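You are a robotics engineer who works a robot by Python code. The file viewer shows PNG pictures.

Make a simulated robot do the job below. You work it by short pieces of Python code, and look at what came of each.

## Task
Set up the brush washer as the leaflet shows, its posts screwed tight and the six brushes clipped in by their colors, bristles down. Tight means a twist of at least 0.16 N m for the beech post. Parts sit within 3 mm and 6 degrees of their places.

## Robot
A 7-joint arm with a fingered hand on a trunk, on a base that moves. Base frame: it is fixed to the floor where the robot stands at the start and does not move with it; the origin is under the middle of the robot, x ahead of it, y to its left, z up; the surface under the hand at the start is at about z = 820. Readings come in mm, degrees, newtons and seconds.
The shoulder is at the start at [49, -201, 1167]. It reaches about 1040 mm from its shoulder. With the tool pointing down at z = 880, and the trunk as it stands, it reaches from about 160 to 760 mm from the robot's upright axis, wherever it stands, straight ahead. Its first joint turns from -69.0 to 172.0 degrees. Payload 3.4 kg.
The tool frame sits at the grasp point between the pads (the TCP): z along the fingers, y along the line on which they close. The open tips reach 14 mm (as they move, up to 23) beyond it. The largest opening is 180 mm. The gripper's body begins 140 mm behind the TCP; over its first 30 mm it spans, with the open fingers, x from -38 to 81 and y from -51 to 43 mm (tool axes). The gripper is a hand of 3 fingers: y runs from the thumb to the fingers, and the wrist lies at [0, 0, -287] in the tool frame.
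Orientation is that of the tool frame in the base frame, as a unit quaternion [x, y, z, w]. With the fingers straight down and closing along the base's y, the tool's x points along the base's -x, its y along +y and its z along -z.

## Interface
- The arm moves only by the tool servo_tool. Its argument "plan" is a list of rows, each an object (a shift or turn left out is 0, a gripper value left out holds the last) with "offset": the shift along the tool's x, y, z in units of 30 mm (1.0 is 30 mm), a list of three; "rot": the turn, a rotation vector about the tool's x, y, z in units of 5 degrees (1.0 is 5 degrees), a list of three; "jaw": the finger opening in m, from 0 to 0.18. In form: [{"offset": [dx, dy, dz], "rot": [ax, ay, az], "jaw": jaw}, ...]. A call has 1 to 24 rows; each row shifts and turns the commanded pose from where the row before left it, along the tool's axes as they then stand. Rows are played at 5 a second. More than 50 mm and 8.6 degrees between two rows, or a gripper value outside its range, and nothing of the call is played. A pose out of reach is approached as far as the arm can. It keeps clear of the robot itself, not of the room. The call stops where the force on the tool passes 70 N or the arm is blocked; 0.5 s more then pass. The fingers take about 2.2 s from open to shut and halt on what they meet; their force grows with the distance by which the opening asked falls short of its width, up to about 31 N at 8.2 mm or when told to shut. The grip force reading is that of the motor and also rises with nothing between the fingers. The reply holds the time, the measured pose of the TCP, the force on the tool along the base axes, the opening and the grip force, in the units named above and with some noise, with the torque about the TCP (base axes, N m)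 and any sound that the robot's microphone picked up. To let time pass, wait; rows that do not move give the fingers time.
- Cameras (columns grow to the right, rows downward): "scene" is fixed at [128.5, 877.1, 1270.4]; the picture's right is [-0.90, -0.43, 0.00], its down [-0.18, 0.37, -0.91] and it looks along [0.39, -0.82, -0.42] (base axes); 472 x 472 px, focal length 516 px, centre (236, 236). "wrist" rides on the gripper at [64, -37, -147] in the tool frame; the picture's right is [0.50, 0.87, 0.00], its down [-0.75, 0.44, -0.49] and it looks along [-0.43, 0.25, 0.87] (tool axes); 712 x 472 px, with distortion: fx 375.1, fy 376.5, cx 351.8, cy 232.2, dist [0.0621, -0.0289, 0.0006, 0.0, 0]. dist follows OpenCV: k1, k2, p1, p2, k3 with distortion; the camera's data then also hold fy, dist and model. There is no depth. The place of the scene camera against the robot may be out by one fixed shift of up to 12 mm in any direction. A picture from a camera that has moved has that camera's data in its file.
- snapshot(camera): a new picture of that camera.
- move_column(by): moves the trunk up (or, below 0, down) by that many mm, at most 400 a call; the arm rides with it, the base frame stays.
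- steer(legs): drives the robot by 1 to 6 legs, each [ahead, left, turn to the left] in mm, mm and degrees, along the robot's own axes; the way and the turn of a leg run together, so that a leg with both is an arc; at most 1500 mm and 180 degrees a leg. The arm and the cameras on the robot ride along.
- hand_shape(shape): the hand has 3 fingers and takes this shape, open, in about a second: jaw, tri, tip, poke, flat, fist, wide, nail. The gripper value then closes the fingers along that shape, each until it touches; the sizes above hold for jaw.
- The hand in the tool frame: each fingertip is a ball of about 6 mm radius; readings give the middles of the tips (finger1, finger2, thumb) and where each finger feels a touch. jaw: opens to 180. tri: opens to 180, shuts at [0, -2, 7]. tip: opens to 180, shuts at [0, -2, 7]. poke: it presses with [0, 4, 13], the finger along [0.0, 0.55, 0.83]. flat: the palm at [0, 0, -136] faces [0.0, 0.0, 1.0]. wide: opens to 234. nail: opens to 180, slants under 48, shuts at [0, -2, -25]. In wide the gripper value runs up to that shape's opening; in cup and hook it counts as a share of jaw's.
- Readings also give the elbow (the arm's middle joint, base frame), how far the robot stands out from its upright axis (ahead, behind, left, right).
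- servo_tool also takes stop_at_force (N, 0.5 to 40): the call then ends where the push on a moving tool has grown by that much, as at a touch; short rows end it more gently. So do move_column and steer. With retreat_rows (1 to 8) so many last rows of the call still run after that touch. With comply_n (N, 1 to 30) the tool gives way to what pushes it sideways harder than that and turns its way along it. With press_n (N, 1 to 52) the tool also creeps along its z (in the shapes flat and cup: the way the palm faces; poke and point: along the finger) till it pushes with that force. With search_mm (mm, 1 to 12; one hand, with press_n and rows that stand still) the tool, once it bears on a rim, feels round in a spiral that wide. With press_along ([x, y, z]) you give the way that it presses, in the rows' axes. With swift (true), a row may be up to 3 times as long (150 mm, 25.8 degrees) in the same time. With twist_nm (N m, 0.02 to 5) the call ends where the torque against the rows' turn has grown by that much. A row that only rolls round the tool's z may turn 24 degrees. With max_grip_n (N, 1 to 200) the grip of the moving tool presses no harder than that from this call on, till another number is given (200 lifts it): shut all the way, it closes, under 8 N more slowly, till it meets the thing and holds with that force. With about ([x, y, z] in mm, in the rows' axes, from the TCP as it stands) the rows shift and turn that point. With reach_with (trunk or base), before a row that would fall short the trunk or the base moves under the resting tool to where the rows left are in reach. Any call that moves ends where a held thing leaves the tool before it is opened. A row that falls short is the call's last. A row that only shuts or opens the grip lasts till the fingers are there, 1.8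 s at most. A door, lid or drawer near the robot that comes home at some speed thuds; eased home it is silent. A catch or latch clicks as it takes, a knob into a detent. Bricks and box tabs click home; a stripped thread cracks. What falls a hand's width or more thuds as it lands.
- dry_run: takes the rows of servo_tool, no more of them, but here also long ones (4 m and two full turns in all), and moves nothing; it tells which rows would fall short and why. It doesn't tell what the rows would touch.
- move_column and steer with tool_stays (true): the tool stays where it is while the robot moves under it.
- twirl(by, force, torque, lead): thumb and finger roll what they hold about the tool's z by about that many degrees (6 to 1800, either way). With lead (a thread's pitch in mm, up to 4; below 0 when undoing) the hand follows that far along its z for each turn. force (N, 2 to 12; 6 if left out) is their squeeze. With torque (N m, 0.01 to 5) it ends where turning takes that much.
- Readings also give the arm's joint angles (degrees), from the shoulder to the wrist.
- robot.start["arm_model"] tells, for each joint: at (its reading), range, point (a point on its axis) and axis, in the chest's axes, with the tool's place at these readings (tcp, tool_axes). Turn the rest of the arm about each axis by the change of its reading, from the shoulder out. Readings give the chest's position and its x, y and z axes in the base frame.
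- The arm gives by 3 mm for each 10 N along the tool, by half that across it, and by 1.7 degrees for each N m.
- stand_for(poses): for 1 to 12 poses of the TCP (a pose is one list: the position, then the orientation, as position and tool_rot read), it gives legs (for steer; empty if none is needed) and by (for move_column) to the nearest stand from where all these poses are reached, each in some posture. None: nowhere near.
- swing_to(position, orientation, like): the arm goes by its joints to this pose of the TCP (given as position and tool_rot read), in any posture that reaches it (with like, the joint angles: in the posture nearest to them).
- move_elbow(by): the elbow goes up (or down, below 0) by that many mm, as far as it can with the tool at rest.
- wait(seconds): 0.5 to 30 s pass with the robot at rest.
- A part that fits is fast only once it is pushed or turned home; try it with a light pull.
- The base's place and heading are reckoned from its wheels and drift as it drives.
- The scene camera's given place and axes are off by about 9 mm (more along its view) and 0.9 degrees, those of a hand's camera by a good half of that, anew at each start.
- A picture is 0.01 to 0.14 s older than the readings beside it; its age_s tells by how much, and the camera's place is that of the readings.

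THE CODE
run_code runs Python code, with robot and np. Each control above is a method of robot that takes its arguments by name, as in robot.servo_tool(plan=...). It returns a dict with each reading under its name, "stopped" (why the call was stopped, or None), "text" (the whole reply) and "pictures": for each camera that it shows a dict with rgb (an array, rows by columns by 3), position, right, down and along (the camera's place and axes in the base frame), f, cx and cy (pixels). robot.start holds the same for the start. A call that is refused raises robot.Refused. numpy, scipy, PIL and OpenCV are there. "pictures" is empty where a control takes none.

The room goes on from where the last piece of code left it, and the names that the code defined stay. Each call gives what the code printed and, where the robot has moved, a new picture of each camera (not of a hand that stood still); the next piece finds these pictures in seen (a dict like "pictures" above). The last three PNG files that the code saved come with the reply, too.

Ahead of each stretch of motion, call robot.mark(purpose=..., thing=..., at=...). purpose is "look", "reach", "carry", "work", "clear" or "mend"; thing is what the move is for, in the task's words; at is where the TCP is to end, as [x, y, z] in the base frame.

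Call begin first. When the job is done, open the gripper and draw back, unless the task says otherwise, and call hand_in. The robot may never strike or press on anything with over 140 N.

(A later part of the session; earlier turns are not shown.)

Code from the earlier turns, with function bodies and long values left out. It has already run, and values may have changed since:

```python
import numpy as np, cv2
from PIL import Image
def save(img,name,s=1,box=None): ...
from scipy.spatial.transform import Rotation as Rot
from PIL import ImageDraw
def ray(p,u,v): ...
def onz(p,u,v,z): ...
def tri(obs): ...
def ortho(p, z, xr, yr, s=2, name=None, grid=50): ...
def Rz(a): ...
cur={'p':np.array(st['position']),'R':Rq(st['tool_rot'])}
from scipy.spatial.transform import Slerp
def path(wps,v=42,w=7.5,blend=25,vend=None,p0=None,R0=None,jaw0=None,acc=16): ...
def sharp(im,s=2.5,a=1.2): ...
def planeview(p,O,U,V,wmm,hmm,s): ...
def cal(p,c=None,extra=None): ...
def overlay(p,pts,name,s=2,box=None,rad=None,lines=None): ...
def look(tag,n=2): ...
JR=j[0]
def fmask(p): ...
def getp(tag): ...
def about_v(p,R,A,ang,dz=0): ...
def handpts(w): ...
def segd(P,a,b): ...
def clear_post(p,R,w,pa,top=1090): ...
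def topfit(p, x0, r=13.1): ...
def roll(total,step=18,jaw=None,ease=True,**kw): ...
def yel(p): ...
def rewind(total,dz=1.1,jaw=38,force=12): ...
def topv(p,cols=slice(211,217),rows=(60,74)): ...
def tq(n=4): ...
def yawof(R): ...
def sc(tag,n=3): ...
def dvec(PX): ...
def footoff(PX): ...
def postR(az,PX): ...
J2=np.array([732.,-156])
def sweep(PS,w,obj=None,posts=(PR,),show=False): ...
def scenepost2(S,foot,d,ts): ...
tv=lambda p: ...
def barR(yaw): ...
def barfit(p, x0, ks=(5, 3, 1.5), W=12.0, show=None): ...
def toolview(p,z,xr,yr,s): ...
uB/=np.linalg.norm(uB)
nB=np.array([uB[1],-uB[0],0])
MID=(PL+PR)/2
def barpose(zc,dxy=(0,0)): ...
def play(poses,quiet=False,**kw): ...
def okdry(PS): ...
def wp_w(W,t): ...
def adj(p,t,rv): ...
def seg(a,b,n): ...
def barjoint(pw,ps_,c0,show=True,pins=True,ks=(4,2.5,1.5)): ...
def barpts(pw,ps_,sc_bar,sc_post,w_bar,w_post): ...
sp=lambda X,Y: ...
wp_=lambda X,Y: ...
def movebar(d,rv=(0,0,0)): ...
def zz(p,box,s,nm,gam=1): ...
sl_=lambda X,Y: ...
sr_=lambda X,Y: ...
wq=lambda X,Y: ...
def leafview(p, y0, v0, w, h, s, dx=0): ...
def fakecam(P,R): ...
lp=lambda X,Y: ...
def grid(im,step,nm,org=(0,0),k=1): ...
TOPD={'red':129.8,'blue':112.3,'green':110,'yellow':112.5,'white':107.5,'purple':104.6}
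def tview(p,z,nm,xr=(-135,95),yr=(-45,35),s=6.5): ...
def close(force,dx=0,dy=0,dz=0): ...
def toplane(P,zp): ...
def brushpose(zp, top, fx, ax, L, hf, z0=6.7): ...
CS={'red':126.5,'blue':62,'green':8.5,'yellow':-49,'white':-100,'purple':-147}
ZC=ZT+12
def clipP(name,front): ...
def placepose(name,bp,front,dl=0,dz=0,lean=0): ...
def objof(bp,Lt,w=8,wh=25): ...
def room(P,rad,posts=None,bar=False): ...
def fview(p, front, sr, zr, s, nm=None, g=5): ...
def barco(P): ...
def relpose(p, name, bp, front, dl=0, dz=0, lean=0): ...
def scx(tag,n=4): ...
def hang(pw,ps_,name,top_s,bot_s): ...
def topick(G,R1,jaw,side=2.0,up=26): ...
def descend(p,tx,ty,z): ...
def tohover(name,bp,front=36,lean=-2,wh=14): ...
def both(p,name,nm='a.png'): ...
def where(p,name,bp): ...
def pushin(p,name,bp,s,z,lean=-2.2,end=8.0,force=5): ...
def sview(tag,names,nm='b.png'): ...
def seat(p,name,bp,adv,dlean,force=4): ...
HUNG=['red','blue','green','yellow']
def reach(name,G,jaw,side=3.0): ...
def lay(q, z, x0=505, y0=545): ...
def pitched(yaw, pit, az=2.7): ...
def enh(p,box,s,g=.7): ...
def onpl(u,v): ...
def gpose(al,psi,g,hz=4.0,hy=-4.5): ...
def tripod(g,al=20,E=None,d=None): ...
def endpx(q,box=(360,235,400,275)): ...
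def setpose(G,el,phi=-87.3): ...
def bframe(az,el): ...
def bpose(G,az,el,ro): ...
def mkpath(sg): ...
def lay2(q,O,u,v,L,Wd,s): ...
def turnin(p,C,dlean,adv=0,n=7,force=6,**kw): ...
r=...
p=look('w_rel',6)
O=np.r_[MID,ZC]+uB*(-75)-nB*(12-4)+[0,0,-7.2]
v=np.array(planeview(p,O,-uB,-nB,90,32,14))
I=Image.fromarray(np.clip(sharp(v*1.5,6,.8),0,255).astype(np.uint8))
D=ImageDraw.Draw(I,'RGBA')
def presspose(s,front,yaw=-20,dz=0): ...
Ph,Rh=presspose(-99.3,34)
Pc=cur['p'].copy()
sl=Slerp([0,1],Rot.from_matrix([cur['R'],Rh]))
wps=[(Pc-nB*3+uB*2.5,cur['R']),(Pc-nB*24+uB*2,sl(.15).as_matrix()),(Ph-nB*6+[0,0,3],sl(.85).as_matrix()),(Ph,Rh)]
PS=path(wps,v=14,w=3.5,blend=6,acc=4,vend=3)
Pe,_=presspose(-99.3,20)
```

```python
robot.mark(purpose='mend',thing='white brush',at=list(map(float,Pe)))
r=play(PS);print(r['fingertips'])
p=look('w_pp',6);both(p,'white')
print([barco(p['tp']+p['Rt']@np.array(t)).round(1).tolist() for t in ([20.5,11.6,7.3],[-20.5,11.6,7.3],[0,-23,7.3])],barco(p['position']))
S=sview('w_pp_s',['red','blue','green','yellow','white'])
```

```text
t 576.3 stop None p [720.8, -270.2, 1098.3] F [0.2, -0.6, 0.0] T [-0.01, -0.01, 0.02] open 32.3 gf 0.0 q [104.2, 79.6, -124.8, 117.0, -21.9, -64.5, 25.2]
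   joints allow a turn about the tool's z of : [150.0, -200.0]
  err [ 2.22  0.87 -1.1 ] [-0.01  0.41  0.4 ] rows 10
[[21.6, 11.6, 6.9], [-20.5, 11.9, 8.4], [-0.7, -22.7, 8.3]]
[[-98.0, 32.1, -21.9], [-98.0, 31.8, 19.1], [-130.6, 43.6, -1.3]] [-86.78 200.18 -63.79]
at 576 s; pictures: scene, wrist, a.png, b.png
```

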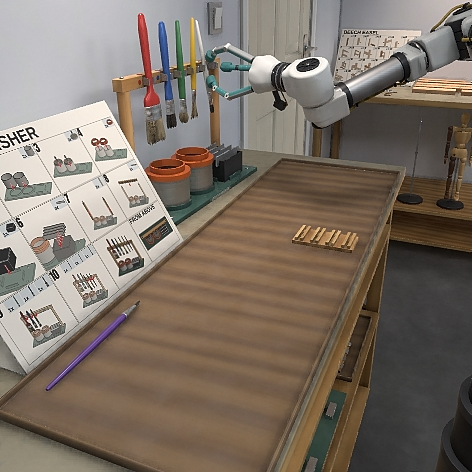

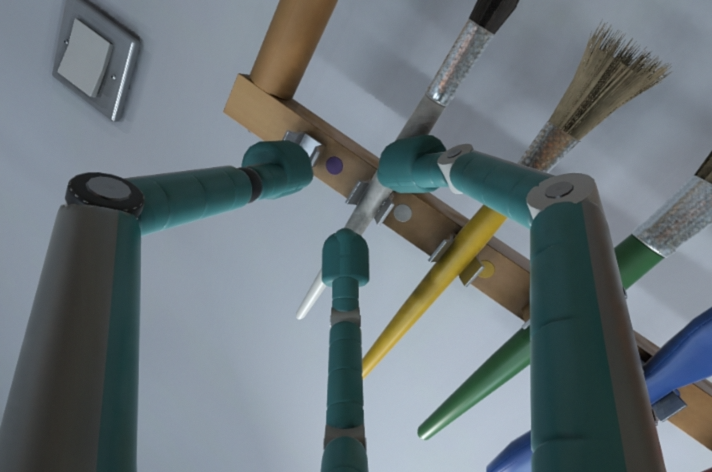

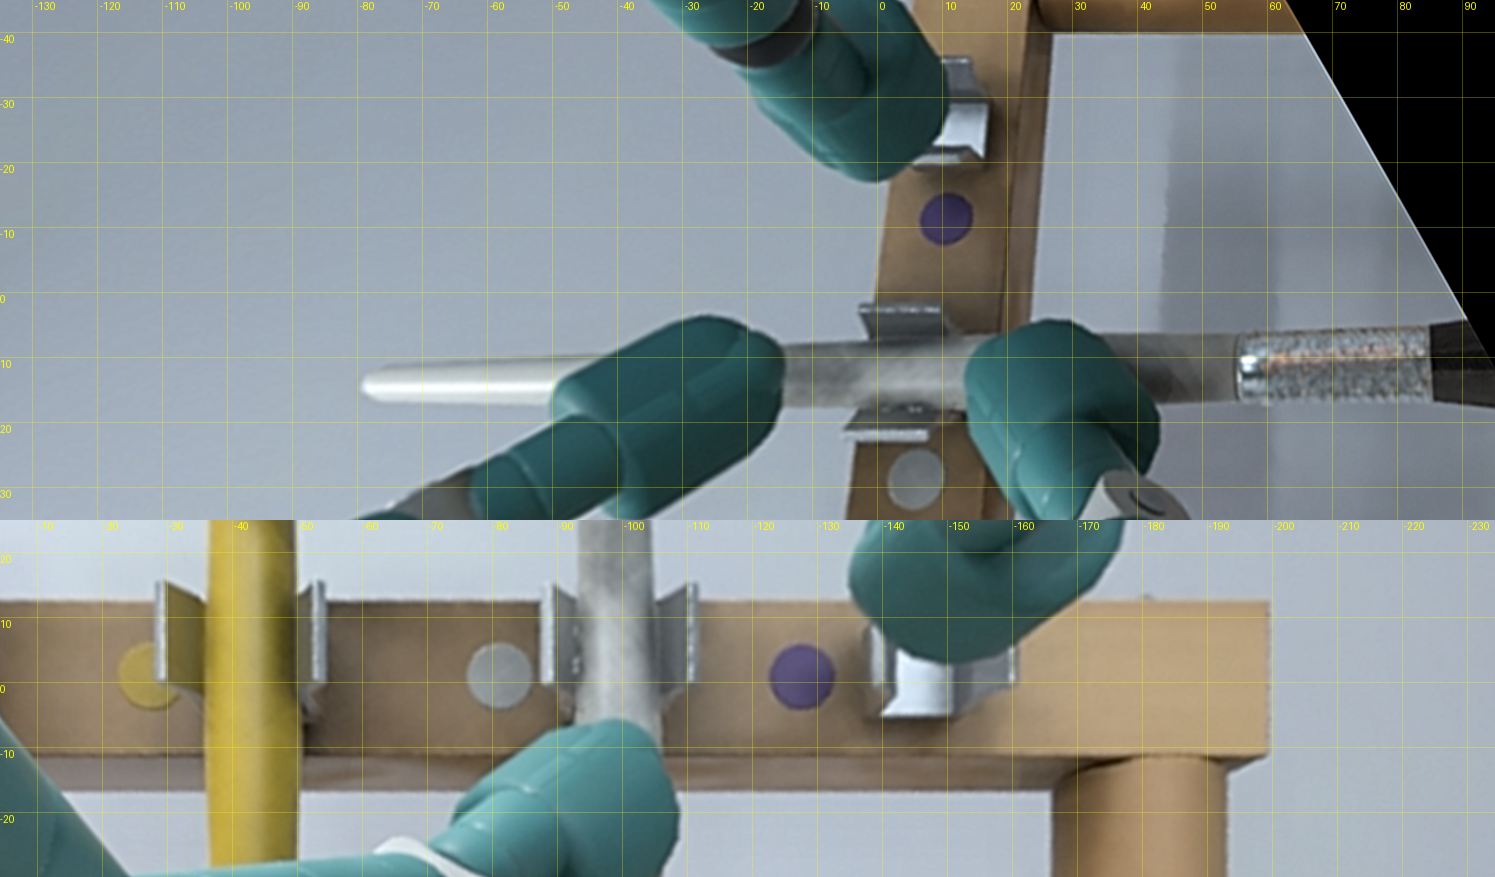

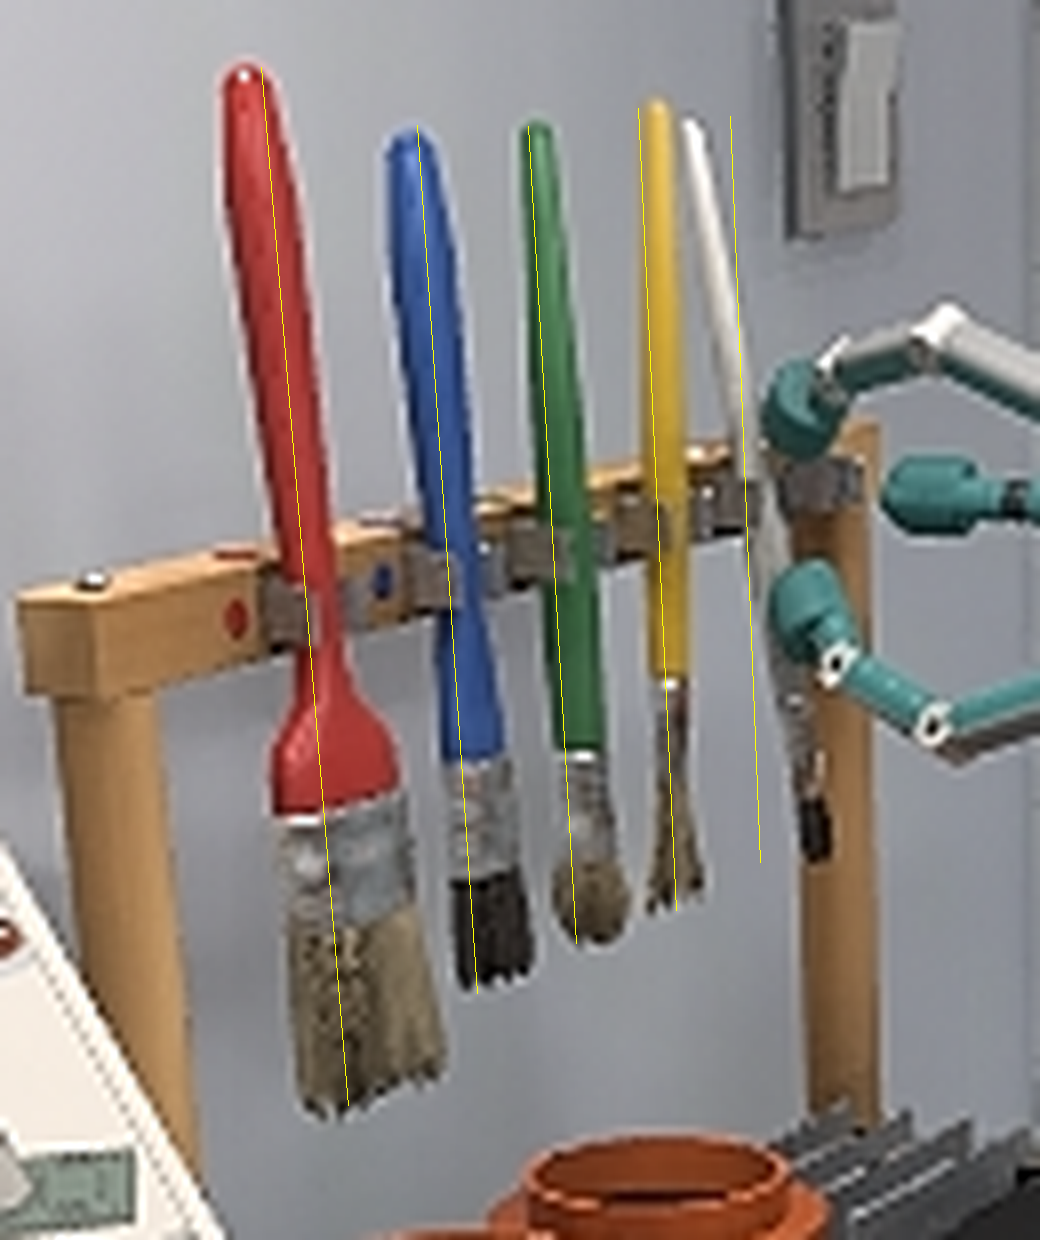

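```python
Pc=cur['p']+[0,0,2.0]-uB*.3
ps=[(Pc+nB*k,cur['R']) for k in (2,4,5.6,7,8.2,9.3,10.3,11.2,12,12.8,13.5,14.2,14.8)]
robot.mark(purpose='work',thing='white brush',at=list(map(float,ps[-1][0])))
r=play(ps,stop_at_force=9);print(r['fingertips'],r.get('heard'),r['force'])
p=look('w_pr',6);both(p,'white')
print([barco(p['tp']+p['Rt']@np.array(t)).round(1).tolist() for t in ([20.5,11.6,7.3],[-20.5,11.6,7.3],[0,-23,7.3])])
S=sview('w_pr_s',['red','blue','green','yellow','white'])
```

```text
t 579.2 stop None p [736.6, -270.3, 1100.4] F [-0.4, 0.4, -0.1] T [-0.01, -0.02, -0.02] open 31.1 gf 0.1 q [104.0, 77.9, -123.9, 114.6, -20.7, -63.6, 25.4]
   joints allow a turn about the tool's z of : [150.0, -200.0]
  err [ 3.23  1.37 -1.  ] [-0.01  0.41  0.4 ] rows 13
[[20.2, 11.2, 7.9], [-20.3, 10.8, 7.4], [-0.7, -22.7, 8.3]] None [-0.4, 0.4, -0.1]
[[-98.6, 16.0, -19.4], [-98.6, 15.7, 21.6], [-131.2, 27.5, 1.2]]
at 579 s; pictures: scene, wrist, a.png, b.png
```

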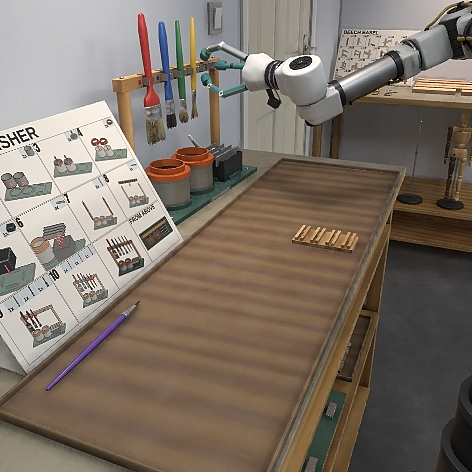

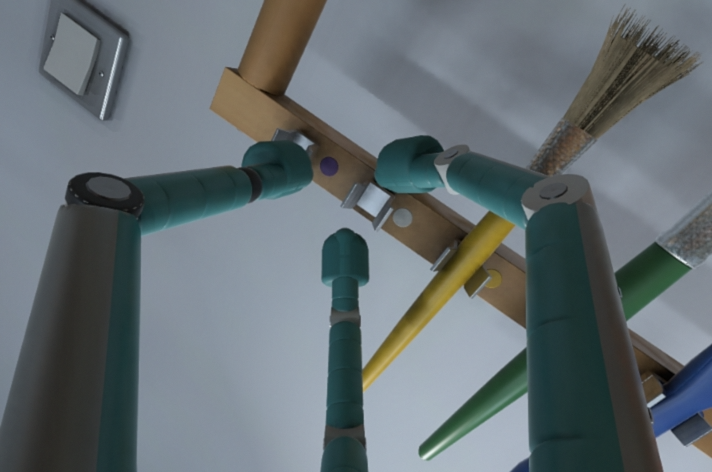

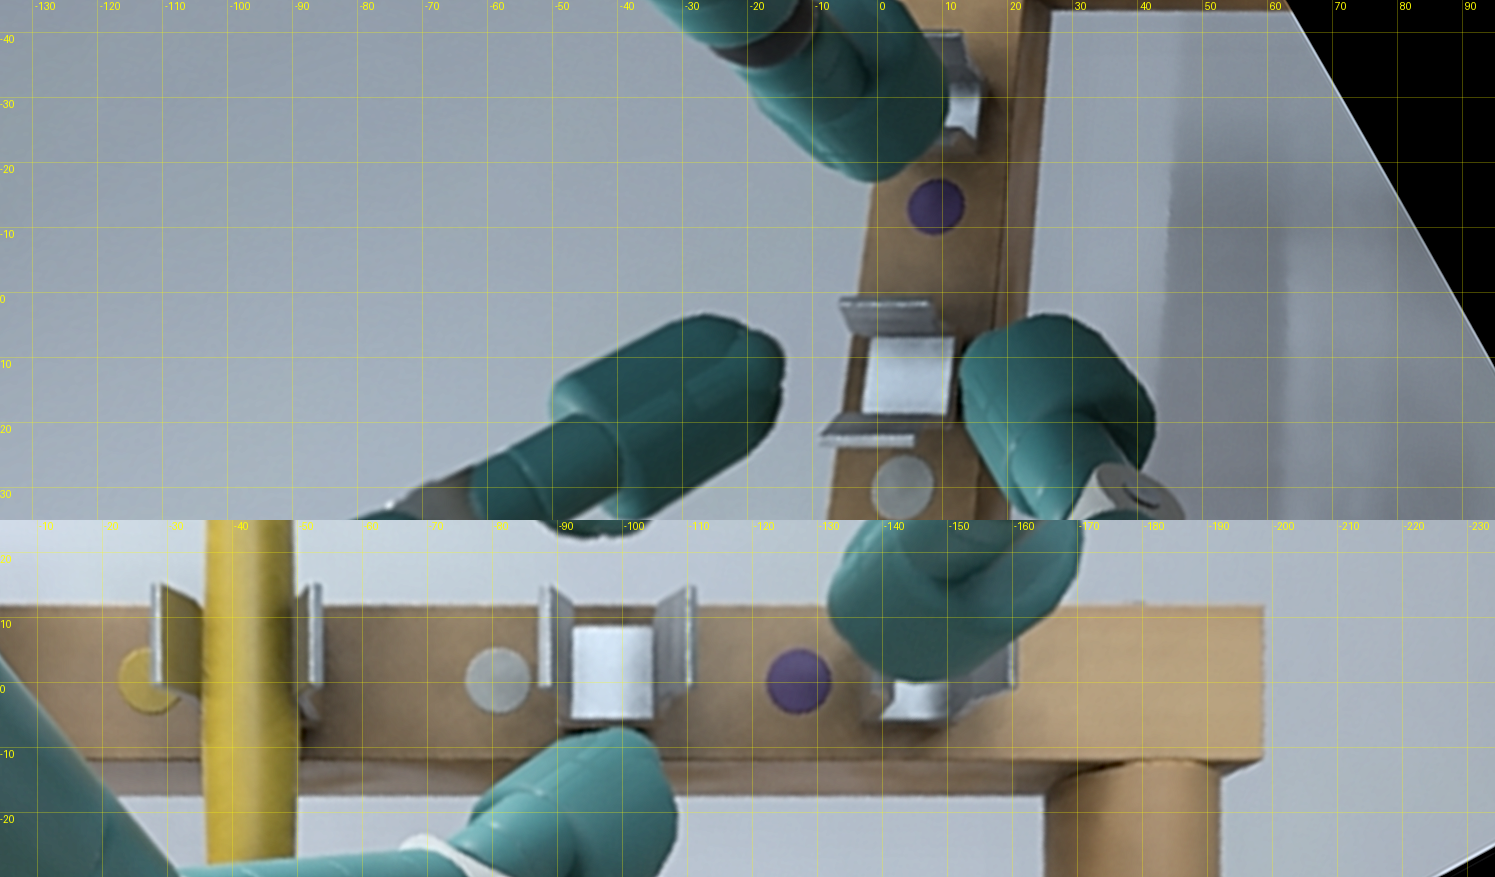

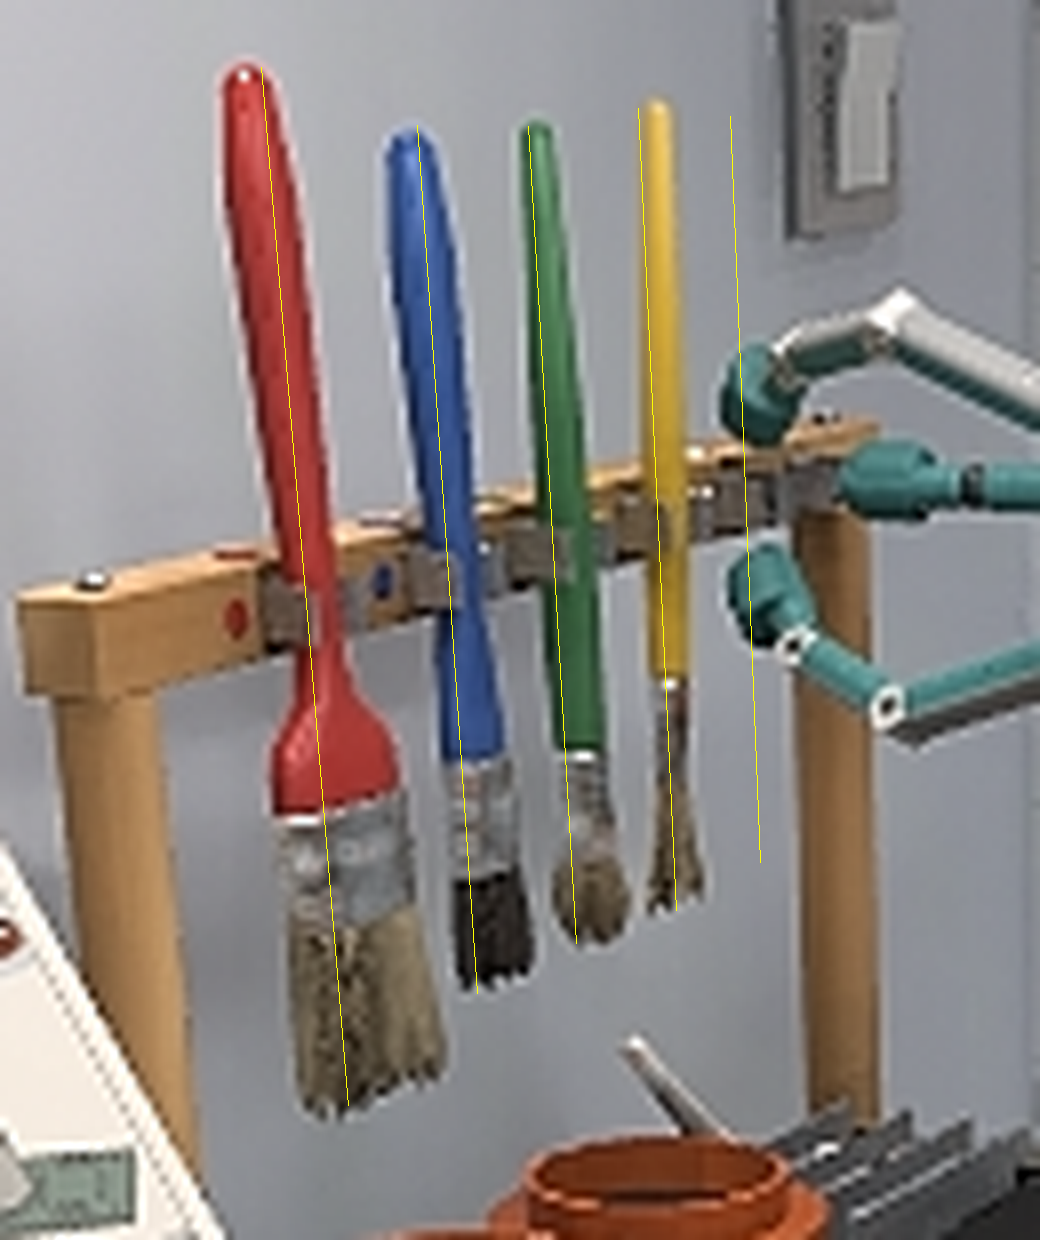

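```python
print(r['text'])
S=scx('w_fall3',8);overlay(S,[],'b.png',s=11,box=(140,115,265,215),lines=[])
S0=getp('y_rel_s')[0];overlay(S0,[],'c.png',s=11,box=(140,115,265,215),lines=[])
```

```text
time_s: 579.2
position: [736.6, -270.3, 1100.4]
tool_rot: [0.127, 0.698, -0.128, 0.693]
force: [-0.4, 0.4, -0.1]
wrist_torque: [-0.01, -0.02, -0.02]
opening: 31.1
gripper_force: 0.1
shape: jaw
fingertips: [[20.2, 11.2, 7.9], [-20.3, 10.8, 7.4], [-0.7, -22.7, 8.3]]
joint angles: [104.0, 77.9, -123.9, 114.6, -20.7, -63.6, 25.4]
elbow: [186.6, -372.6, 1188.8]
joints allow a turn about the tool's z of: [150.0, -200.0]
trunk travel left (down, up): [-300.0, 243.0]
robot x, y, heading: [8.7, 191.7, 2.5]
stands out: [727.0, 275.0, 266.0, 655.0]
chest position: [37.1, 184.1, 1190.9]
chest axes: [[0.9961, 0.0424, -0.0768], [-0.0421, 0.9991, 0.0058], [0.077, -0.0025, 0.997]]
at 579 s; pictures: b.png, c.png
```

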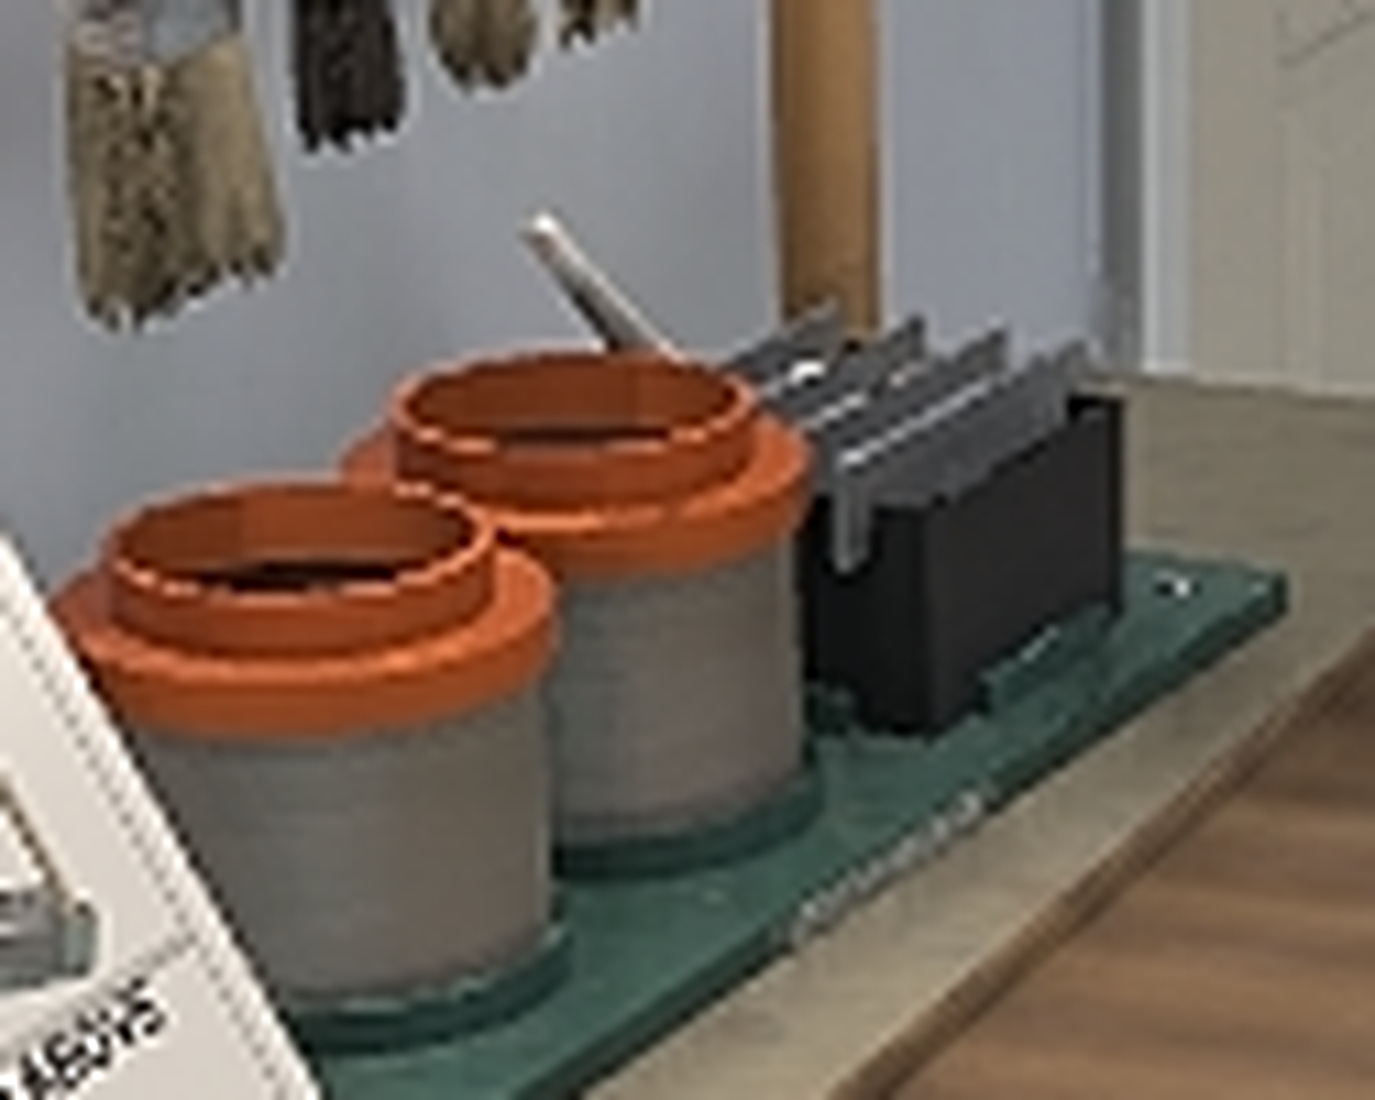

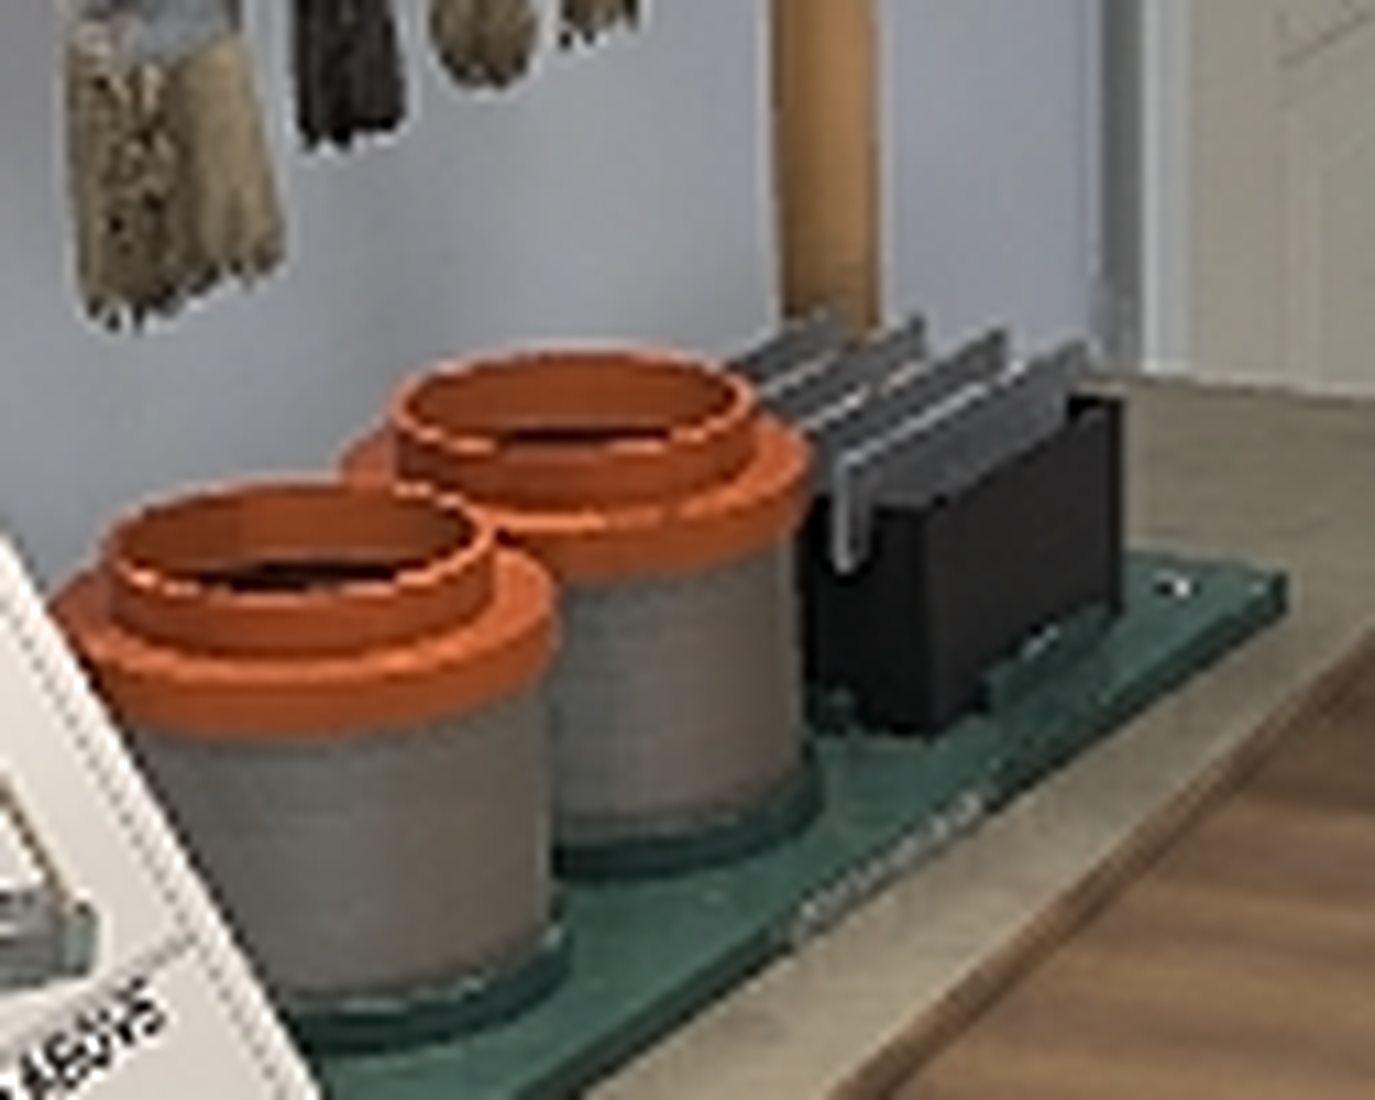

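```python
e1=(140+538/11-.5,115+228/11-.5);e2=(140+650/11-.5,115+345/11-.5);e3=(140+805/11-.5,115+370/11-.5)
for e in (e1,e2,e3):
    o1,d1=ray(S,*e);print([(o1+d1*(x-o1[0])/d1[0]).round().tolist() for x in (740,750,770,800,830,860)])
```

```text
[[740.0, -155.0, 960.0], [750.0, -171.0, 956.0], [770.0, -204.0, 946.0], [800.0, -253.0, 931.0], [830.0, -302.0, 916.0], [860.0, -352.0, 902.0]]
[[740.0, -200.0, 923.0], [750.0, -217.0, 918.0], [770.0, -251.0, 907.0], [800.0, -303.0, 890.0], [830.0, -354.0, 874.0], [860.0, -406.0, 857.0]]
[[740.0, -271.0, 899.0], [750.0, -290.0, 893.0], [770.0, -326.0, 881.0], [800.0, -381.0, 863.0], [830.0, -436.0, 846.0], [860.0, -491.0, 828.0]]
at 579 s; pictures: none, as the robot has not moved
```

```python
Pl=np.array([664,-255,1015.]);Rl=pitched(15,30)
wps=[(cur['p']-nB*22,cur['R']),(cur['p']-nB*50+[0,0,-22],Slerp([0,1],Rot.from_matrix([cur['R'],Rl]))(.3).as_matrix()),(Pl,Rl)]
PS=path(wps,v=36,w=7.5,blend=18,acc=10,vend=6);print(len(PS));sweep(PS[1:],34);assert okdry(PS)
robot.mark(purpose='mend',thing='white brush',at=list(map(float,Pl)))
r=play(PS)
pf=look('w_look3',8);overlay(pf,[],'a.png',s=4,box=(200,0,540,290))
```

```text
13
{'leaf': 323, 'wall': 150, 'jars': 95, 'post': 64, 'z': 990, 'bar': 13, 'hung': 37}
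t 582.2 stop None p [665.6, -253.7, 1015.1] F [-0.4, 0.6, -0.4] T [0.01, -0.01, 0.02] open 31.1 gf 0.1 q [116.4, 79.0, -107.1, 111.8, 79.1, -68.0, -67.9]
   joints allow a turn about the tool's z of : [240.0, -100.0]
  err [1.6 1.3 0.1] [0.07 0.25 0.36] rows 13
at 582 s; pictures: scene, wrist, a.png
```

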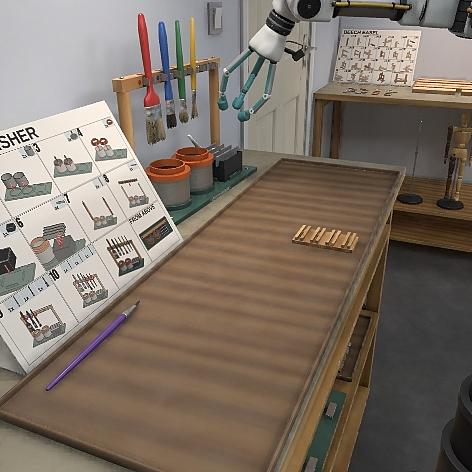

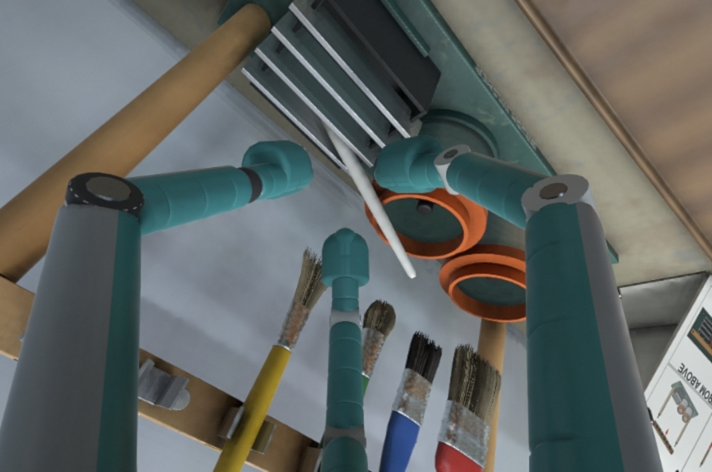

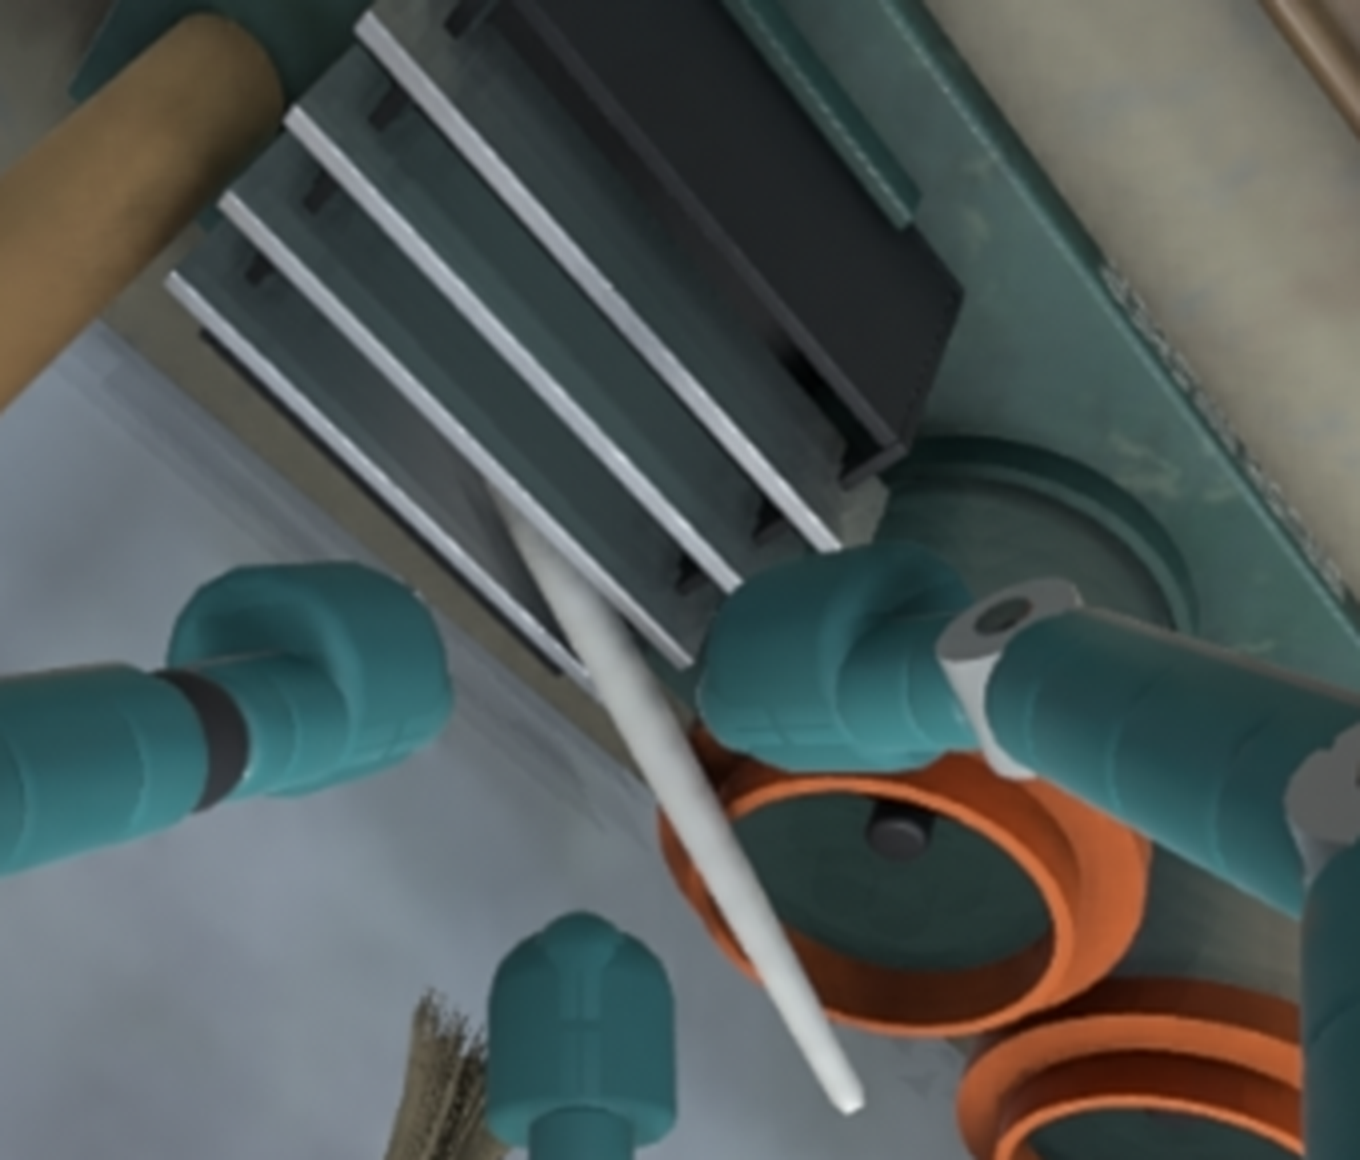

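```python
S=scx('w_fall4',8)
Z4=lambda u,v:(200+u/4-.5,v/4-.5)
E_,res=tri([(S,*e1),(pf,*Z4(850,1103))]);print(E_,res)
def plane(p,a,b):
    o,da=ray(p,*a);_,db=ray(p,*b);n=np.cross(da,db);return o,n/np.linalg.norm(n)
oS,nS=plane(S,e1,e2);oW,nW=plane(pf,Z4(850,1103),Z4(593,627))
d=np.cross(nS,nW);d/=np.linalg.norm(d);d*=-np.sign(d[2]);print(d,np.degrees(np.arcsin(-d[2])))
oS,nS=plane(S,e1,e3);d2=np.cross(nS,nW);d2/=np.linalg.norm(d2);d2*=-np.sign(d2[2]);print(d2)
for k in (0,30,60,85,108,135,166,215): print(k,(E_+d*k).round(1),(E_+d2*k).round(1))
for (u,v) in [(172,277),(226,199),(293,115),(364,20),(690,662)]: print('rib end',onz(pf,*Z4(u,v),899))
print(J2,JR)
circ_=lambda c,r,z:[[c[0]+r*np.cos(a),c[1]+r*np.sin(a),z] for a in np.linspace(0,2*np.pi,60)]
pl=cal(getp('w_look2')[0])
save(np.hstack([ortho(pl,899,(660,800),(-345,-80),s=3),ortho(pf,899,(660,800),(-345,-80),s=3)]),'b.png')
save(np.hstack([ortho(pl,918,(660,800),(-265,0),s=3),ortho(pf,918,(660,800),(-265,0),s=3)]),'c.png')
```

```text
[ 734.56 -145.43  963.42] [0.26, 0.26]
[ 0.12 -0.81 -0.57] 34.66412153591469
[ 0.01 -0.89 -0.46]
0 [ 734.6 -145.4  963.4] [ 734.6 -145.4  963.4]
30 [ 738.1 -169.9  946.4] [ 734.8 -172.   949.5]
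60 [ 741.6 -194.3  929.3] [ 735.  -198.6  935.5]
85 [ 744.6 -214.6  915.1] [ 735.1 -220.7  923.9]
108 [ 747.3 -233.3  902. ] [ 735.3 -241.1  913.2]
135 [ 750.5 -255.3  886.6] [ 735.5 -265.   900.7]
166 [ 754.2 -280.6  869. ] [ 735.7 -292.4  886.3]
215 [ 759.9 -320.4  841.1] [ 736.  -335.8  863.5]
rib end [ 760.21 -330.61  899.  ]
rib end [ 738.03 -330.55  899.  ]
rib end [ 715.67 -329.42  899.  ]
rib end [ 694.13 -328.79  899.  ]
rib end [ 739.46 -213.4   899.  ]
[ 732. -156.] [ 733.79 -150.83  909.5    46.  ]
at 582 s; pictures: b.png, c.png
```

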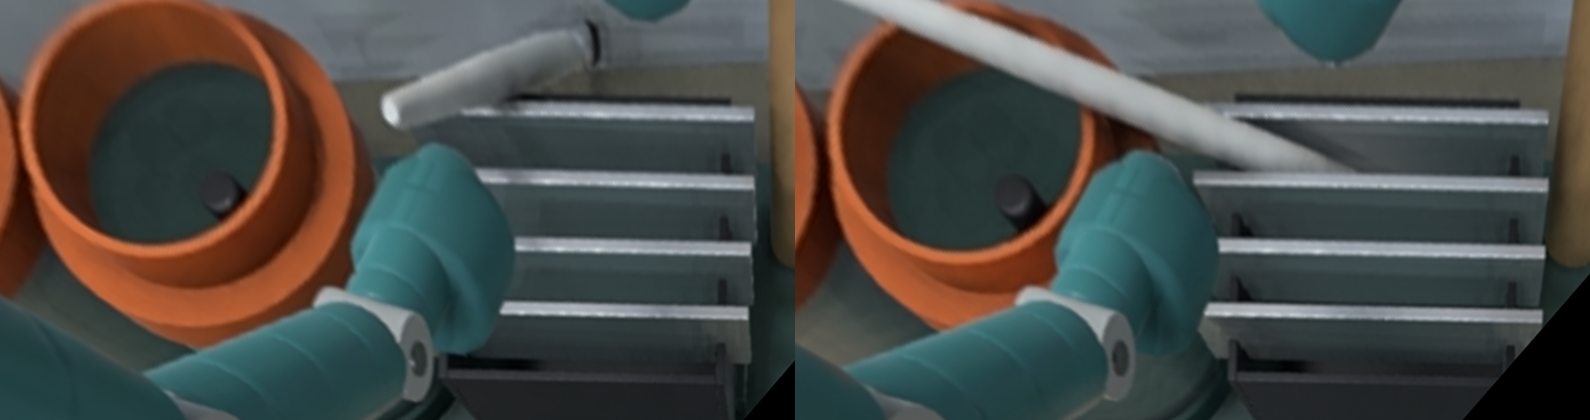

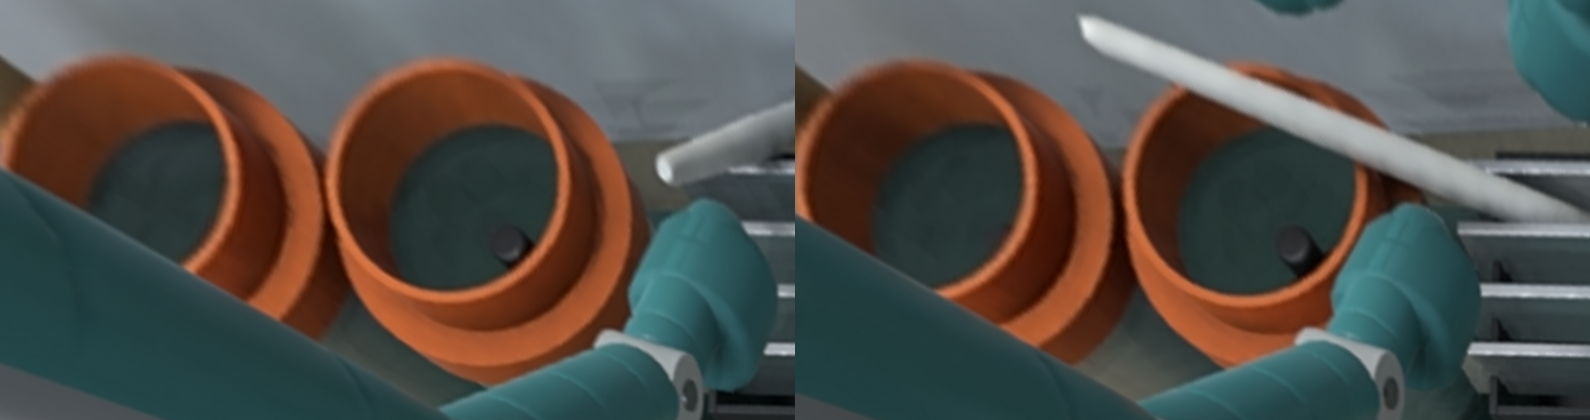

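```python
EW=E_.copy();dW=d.copy()
def hand2(w):
    rho=w/2+6;kn=58+0.24*w;out=[]
    for a in(30,150,270):
        u=np.array([np.cos(np.radians(a)),np.sin(np.radians(a)),0]);z=np.array([0,0,1.])
        tip=u*rho+z*7;mid=u*(rho+(kn-rho)*.55)-z*30;dd=(mid-tip)/np.linalg.norm(mid-tip)
        out+=[np.r_[tip,6.5],np.r_[tip+dd*7,10.5],np.r_[tip+dd*13,11]]
        ch_=[tip+dd*18,mid,u*kn-z*68,u*38-z*138]
        for i,rr in enumerate((7.5,8,11)):
            for t in np.linspace(0,1,7): out.append(np.r_[ch_[i]*(1-t)+ch_[i+1]*t,rr])
    H=handpts(w);return np.vstack([out,H[63:]])
JC=[np.array([733.5,-47.]),np.array([733.3,-153.])]
def room2(P,rad):
    o=room(P,rad);dj=[]
    for J in JC:
        rr=np.linalg.norm(P[:,:2]-J,axis=1)
        dj.append((np.hypot(np.maximum(np.abs(rr-38)-2,0),np.maximum(P[:,2]-925,0))-rad).min());dj.append((np.hypot(np.maximum(np.abs(rr-44)-8,0),np.maximum(P[:,2]-910,0))-rad).min())
    o['jars']=min(dj);o['box']=(np.linalg.norm(np.maximum(np.abs(P-[729,-271.6,860])-[52,60,39],0),axis=1)-rad).min()
    Q=P-np.r_[MID,ZC];l=np.c_[Q@uB,-(Q@nB)-12,Q[:,2]];hh=[]
    for nm,hw,ht in (('red',26,11),('blue',14,10),('green',11,11),('yellow',24,7),('white',7,7)):
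        if nm in HUNG: hh.append((np.linalg.norm(np.maximum(np.abs(l-[CS[nm],11,0])-[hw,ht,TOPD[nm]],0),axis=1)-rad).min())
    o['hung']=min(hh);return o
def xpose(g,psi,be=0,mir=1,hy=-2.5,hz=5.8):
    m0=np.array([0,0,-1.]);m0=m0-(m0@dW)*dW;m0/=np.linalg.norm(m0);m1=np.cross(dW,m0);m1*=np.sign(m1[0]);a,b=np.radians([psi,be])
    n=m0*np.cos(a)+m1*np.sin(a);z=n*np.cos(b)+dW*np.sin(b);x=mir*(dW*np.cos(b)-n*np.sin(b));R=np.array([x,np.cross(z,x),z]).T
    return EW+dW*g-R@np.array([0,hy,hz]),R
Hh=hand2(20)
for mir in(1,-1):
  for g in (22,28,34):
    for psi in (40,48,56,64):
        P_,R_=xpose(g,psi,0,mir);o_=room2(P_+Hh[:,:3]@R_.T,Hh[:,3]);print(mir,g,psi,{k:round(v) for k,v in o_.items() if k in('jars','box','post','bar','hung')})
qa=cal(getp('w_hov2')[0]);qb=cal(getp('w_gr2')[0]);qc=cal(getp('w_free')[0]);qd=cal(getp('w_low')[0])
save(np.vstack([ortho(q,825,(580,650),(-220,-20),s=6) for q in (qa,qb,qc)]),'a.png');print([q['position'].round() for q in (qa,qb,qc)])
```

```text
1 22 40 {'jars': 3, 'post': 67, 'bar': 39, 'hung': -8, 'box': 34}
1 22 48 {'jars': 2, 'post': 88, 'bar': 48, 'hung': -3, 'box': 30}
1 22 56 {'jars': 0, 'post': 107, 'bar': 55, 'hung': 3, 'box': 23}
1 22 64 {'jars': -3, 'post': 125, 'bar': 63, 'hung': 8, 'box': 15}
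1 28 40 {'jars': -1, 'post': 65, 'bar': 42, 'hung': -9, 'box': 30}
1 28 48 {'jars': -3, 'post': 85, 'bar': 51, 'hung': -3, 'box': 26}
1 28 56 {'jars': -4, 'post': 105, 'bar': 58, 'hung': 3, 'box': 19}
1 28 64 {'jars': -6, 'post': 121, 'bar': 66, 'hung': 8, 'box': 12}
1 34 40 {'jars': -5, 'post': 62, 'bar': 44, 'hung': -10, 'box': 27}
1 34 48 {'jars': -7, 'post': 83, 'bar': 54, 'hung': -4, 'box': 22}
1 34 56 {'jars': -9, 'post': 102, 'bar': 61, 'hung': 3, 'box': 16}
1 34 64 {'jars': -10, 'post': 116, 'bar': 69, 'hung': 9, 'box': 9}
-1 22 40 {'jars': 15, 'post': 81, 'bar': 37, 'hung': -1, 'box': 48}
-1 22 48 {'jars': 12, 'post': 87, 'bar': 46, 'hung': 2, 'box': 48}
-1 22 56 {'jars': 8, 'post': 94, 'bar': 57, 'hung': 3, 'box': 48}
-1 22 64 {'jars': 3, 'post': 101, 'bar': 67, 'hung': 5, 'box': 48}
-1 28 40 {'jars': 11, 'post': 77, 'bar': 40, 'hung': -1, 'box': 43}
-1 28 48 {'jars': 9, 'post': 82, 'bar': 49, 'hung': 3, 'box': 43}
-1 28 56 {'jars': 5, 'post': 89, 'bar': 58, 'hung': 6, 'box': 43}
-1 28 64 {'jars': 0, 'post': 97, 'bar': 69, 'hung': 7, 'box': 43}
-1 34 40 {'jars': 6, 'post': 72, 'bar': 43, 'hung': 0, 'box': 38}
-1 34 48 {'jars': 5, 'post': 78, 'bar': 51, 'hung': 4, 'box': 38}
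-1 34 56 {'jars': 1, 'post': 85, 'bar': 61, 'hung': 7, 'box': 38}
-1 34 64 {'jars': -3, 'post': 93, 'bar': 71, 'hung': 10, 'box': 38}
[array([ 550., -139., 1018.]), array([ 550., -139.,  993.]), array([452.,  84., 978.])]
at 582 s; pictures: a.png
```

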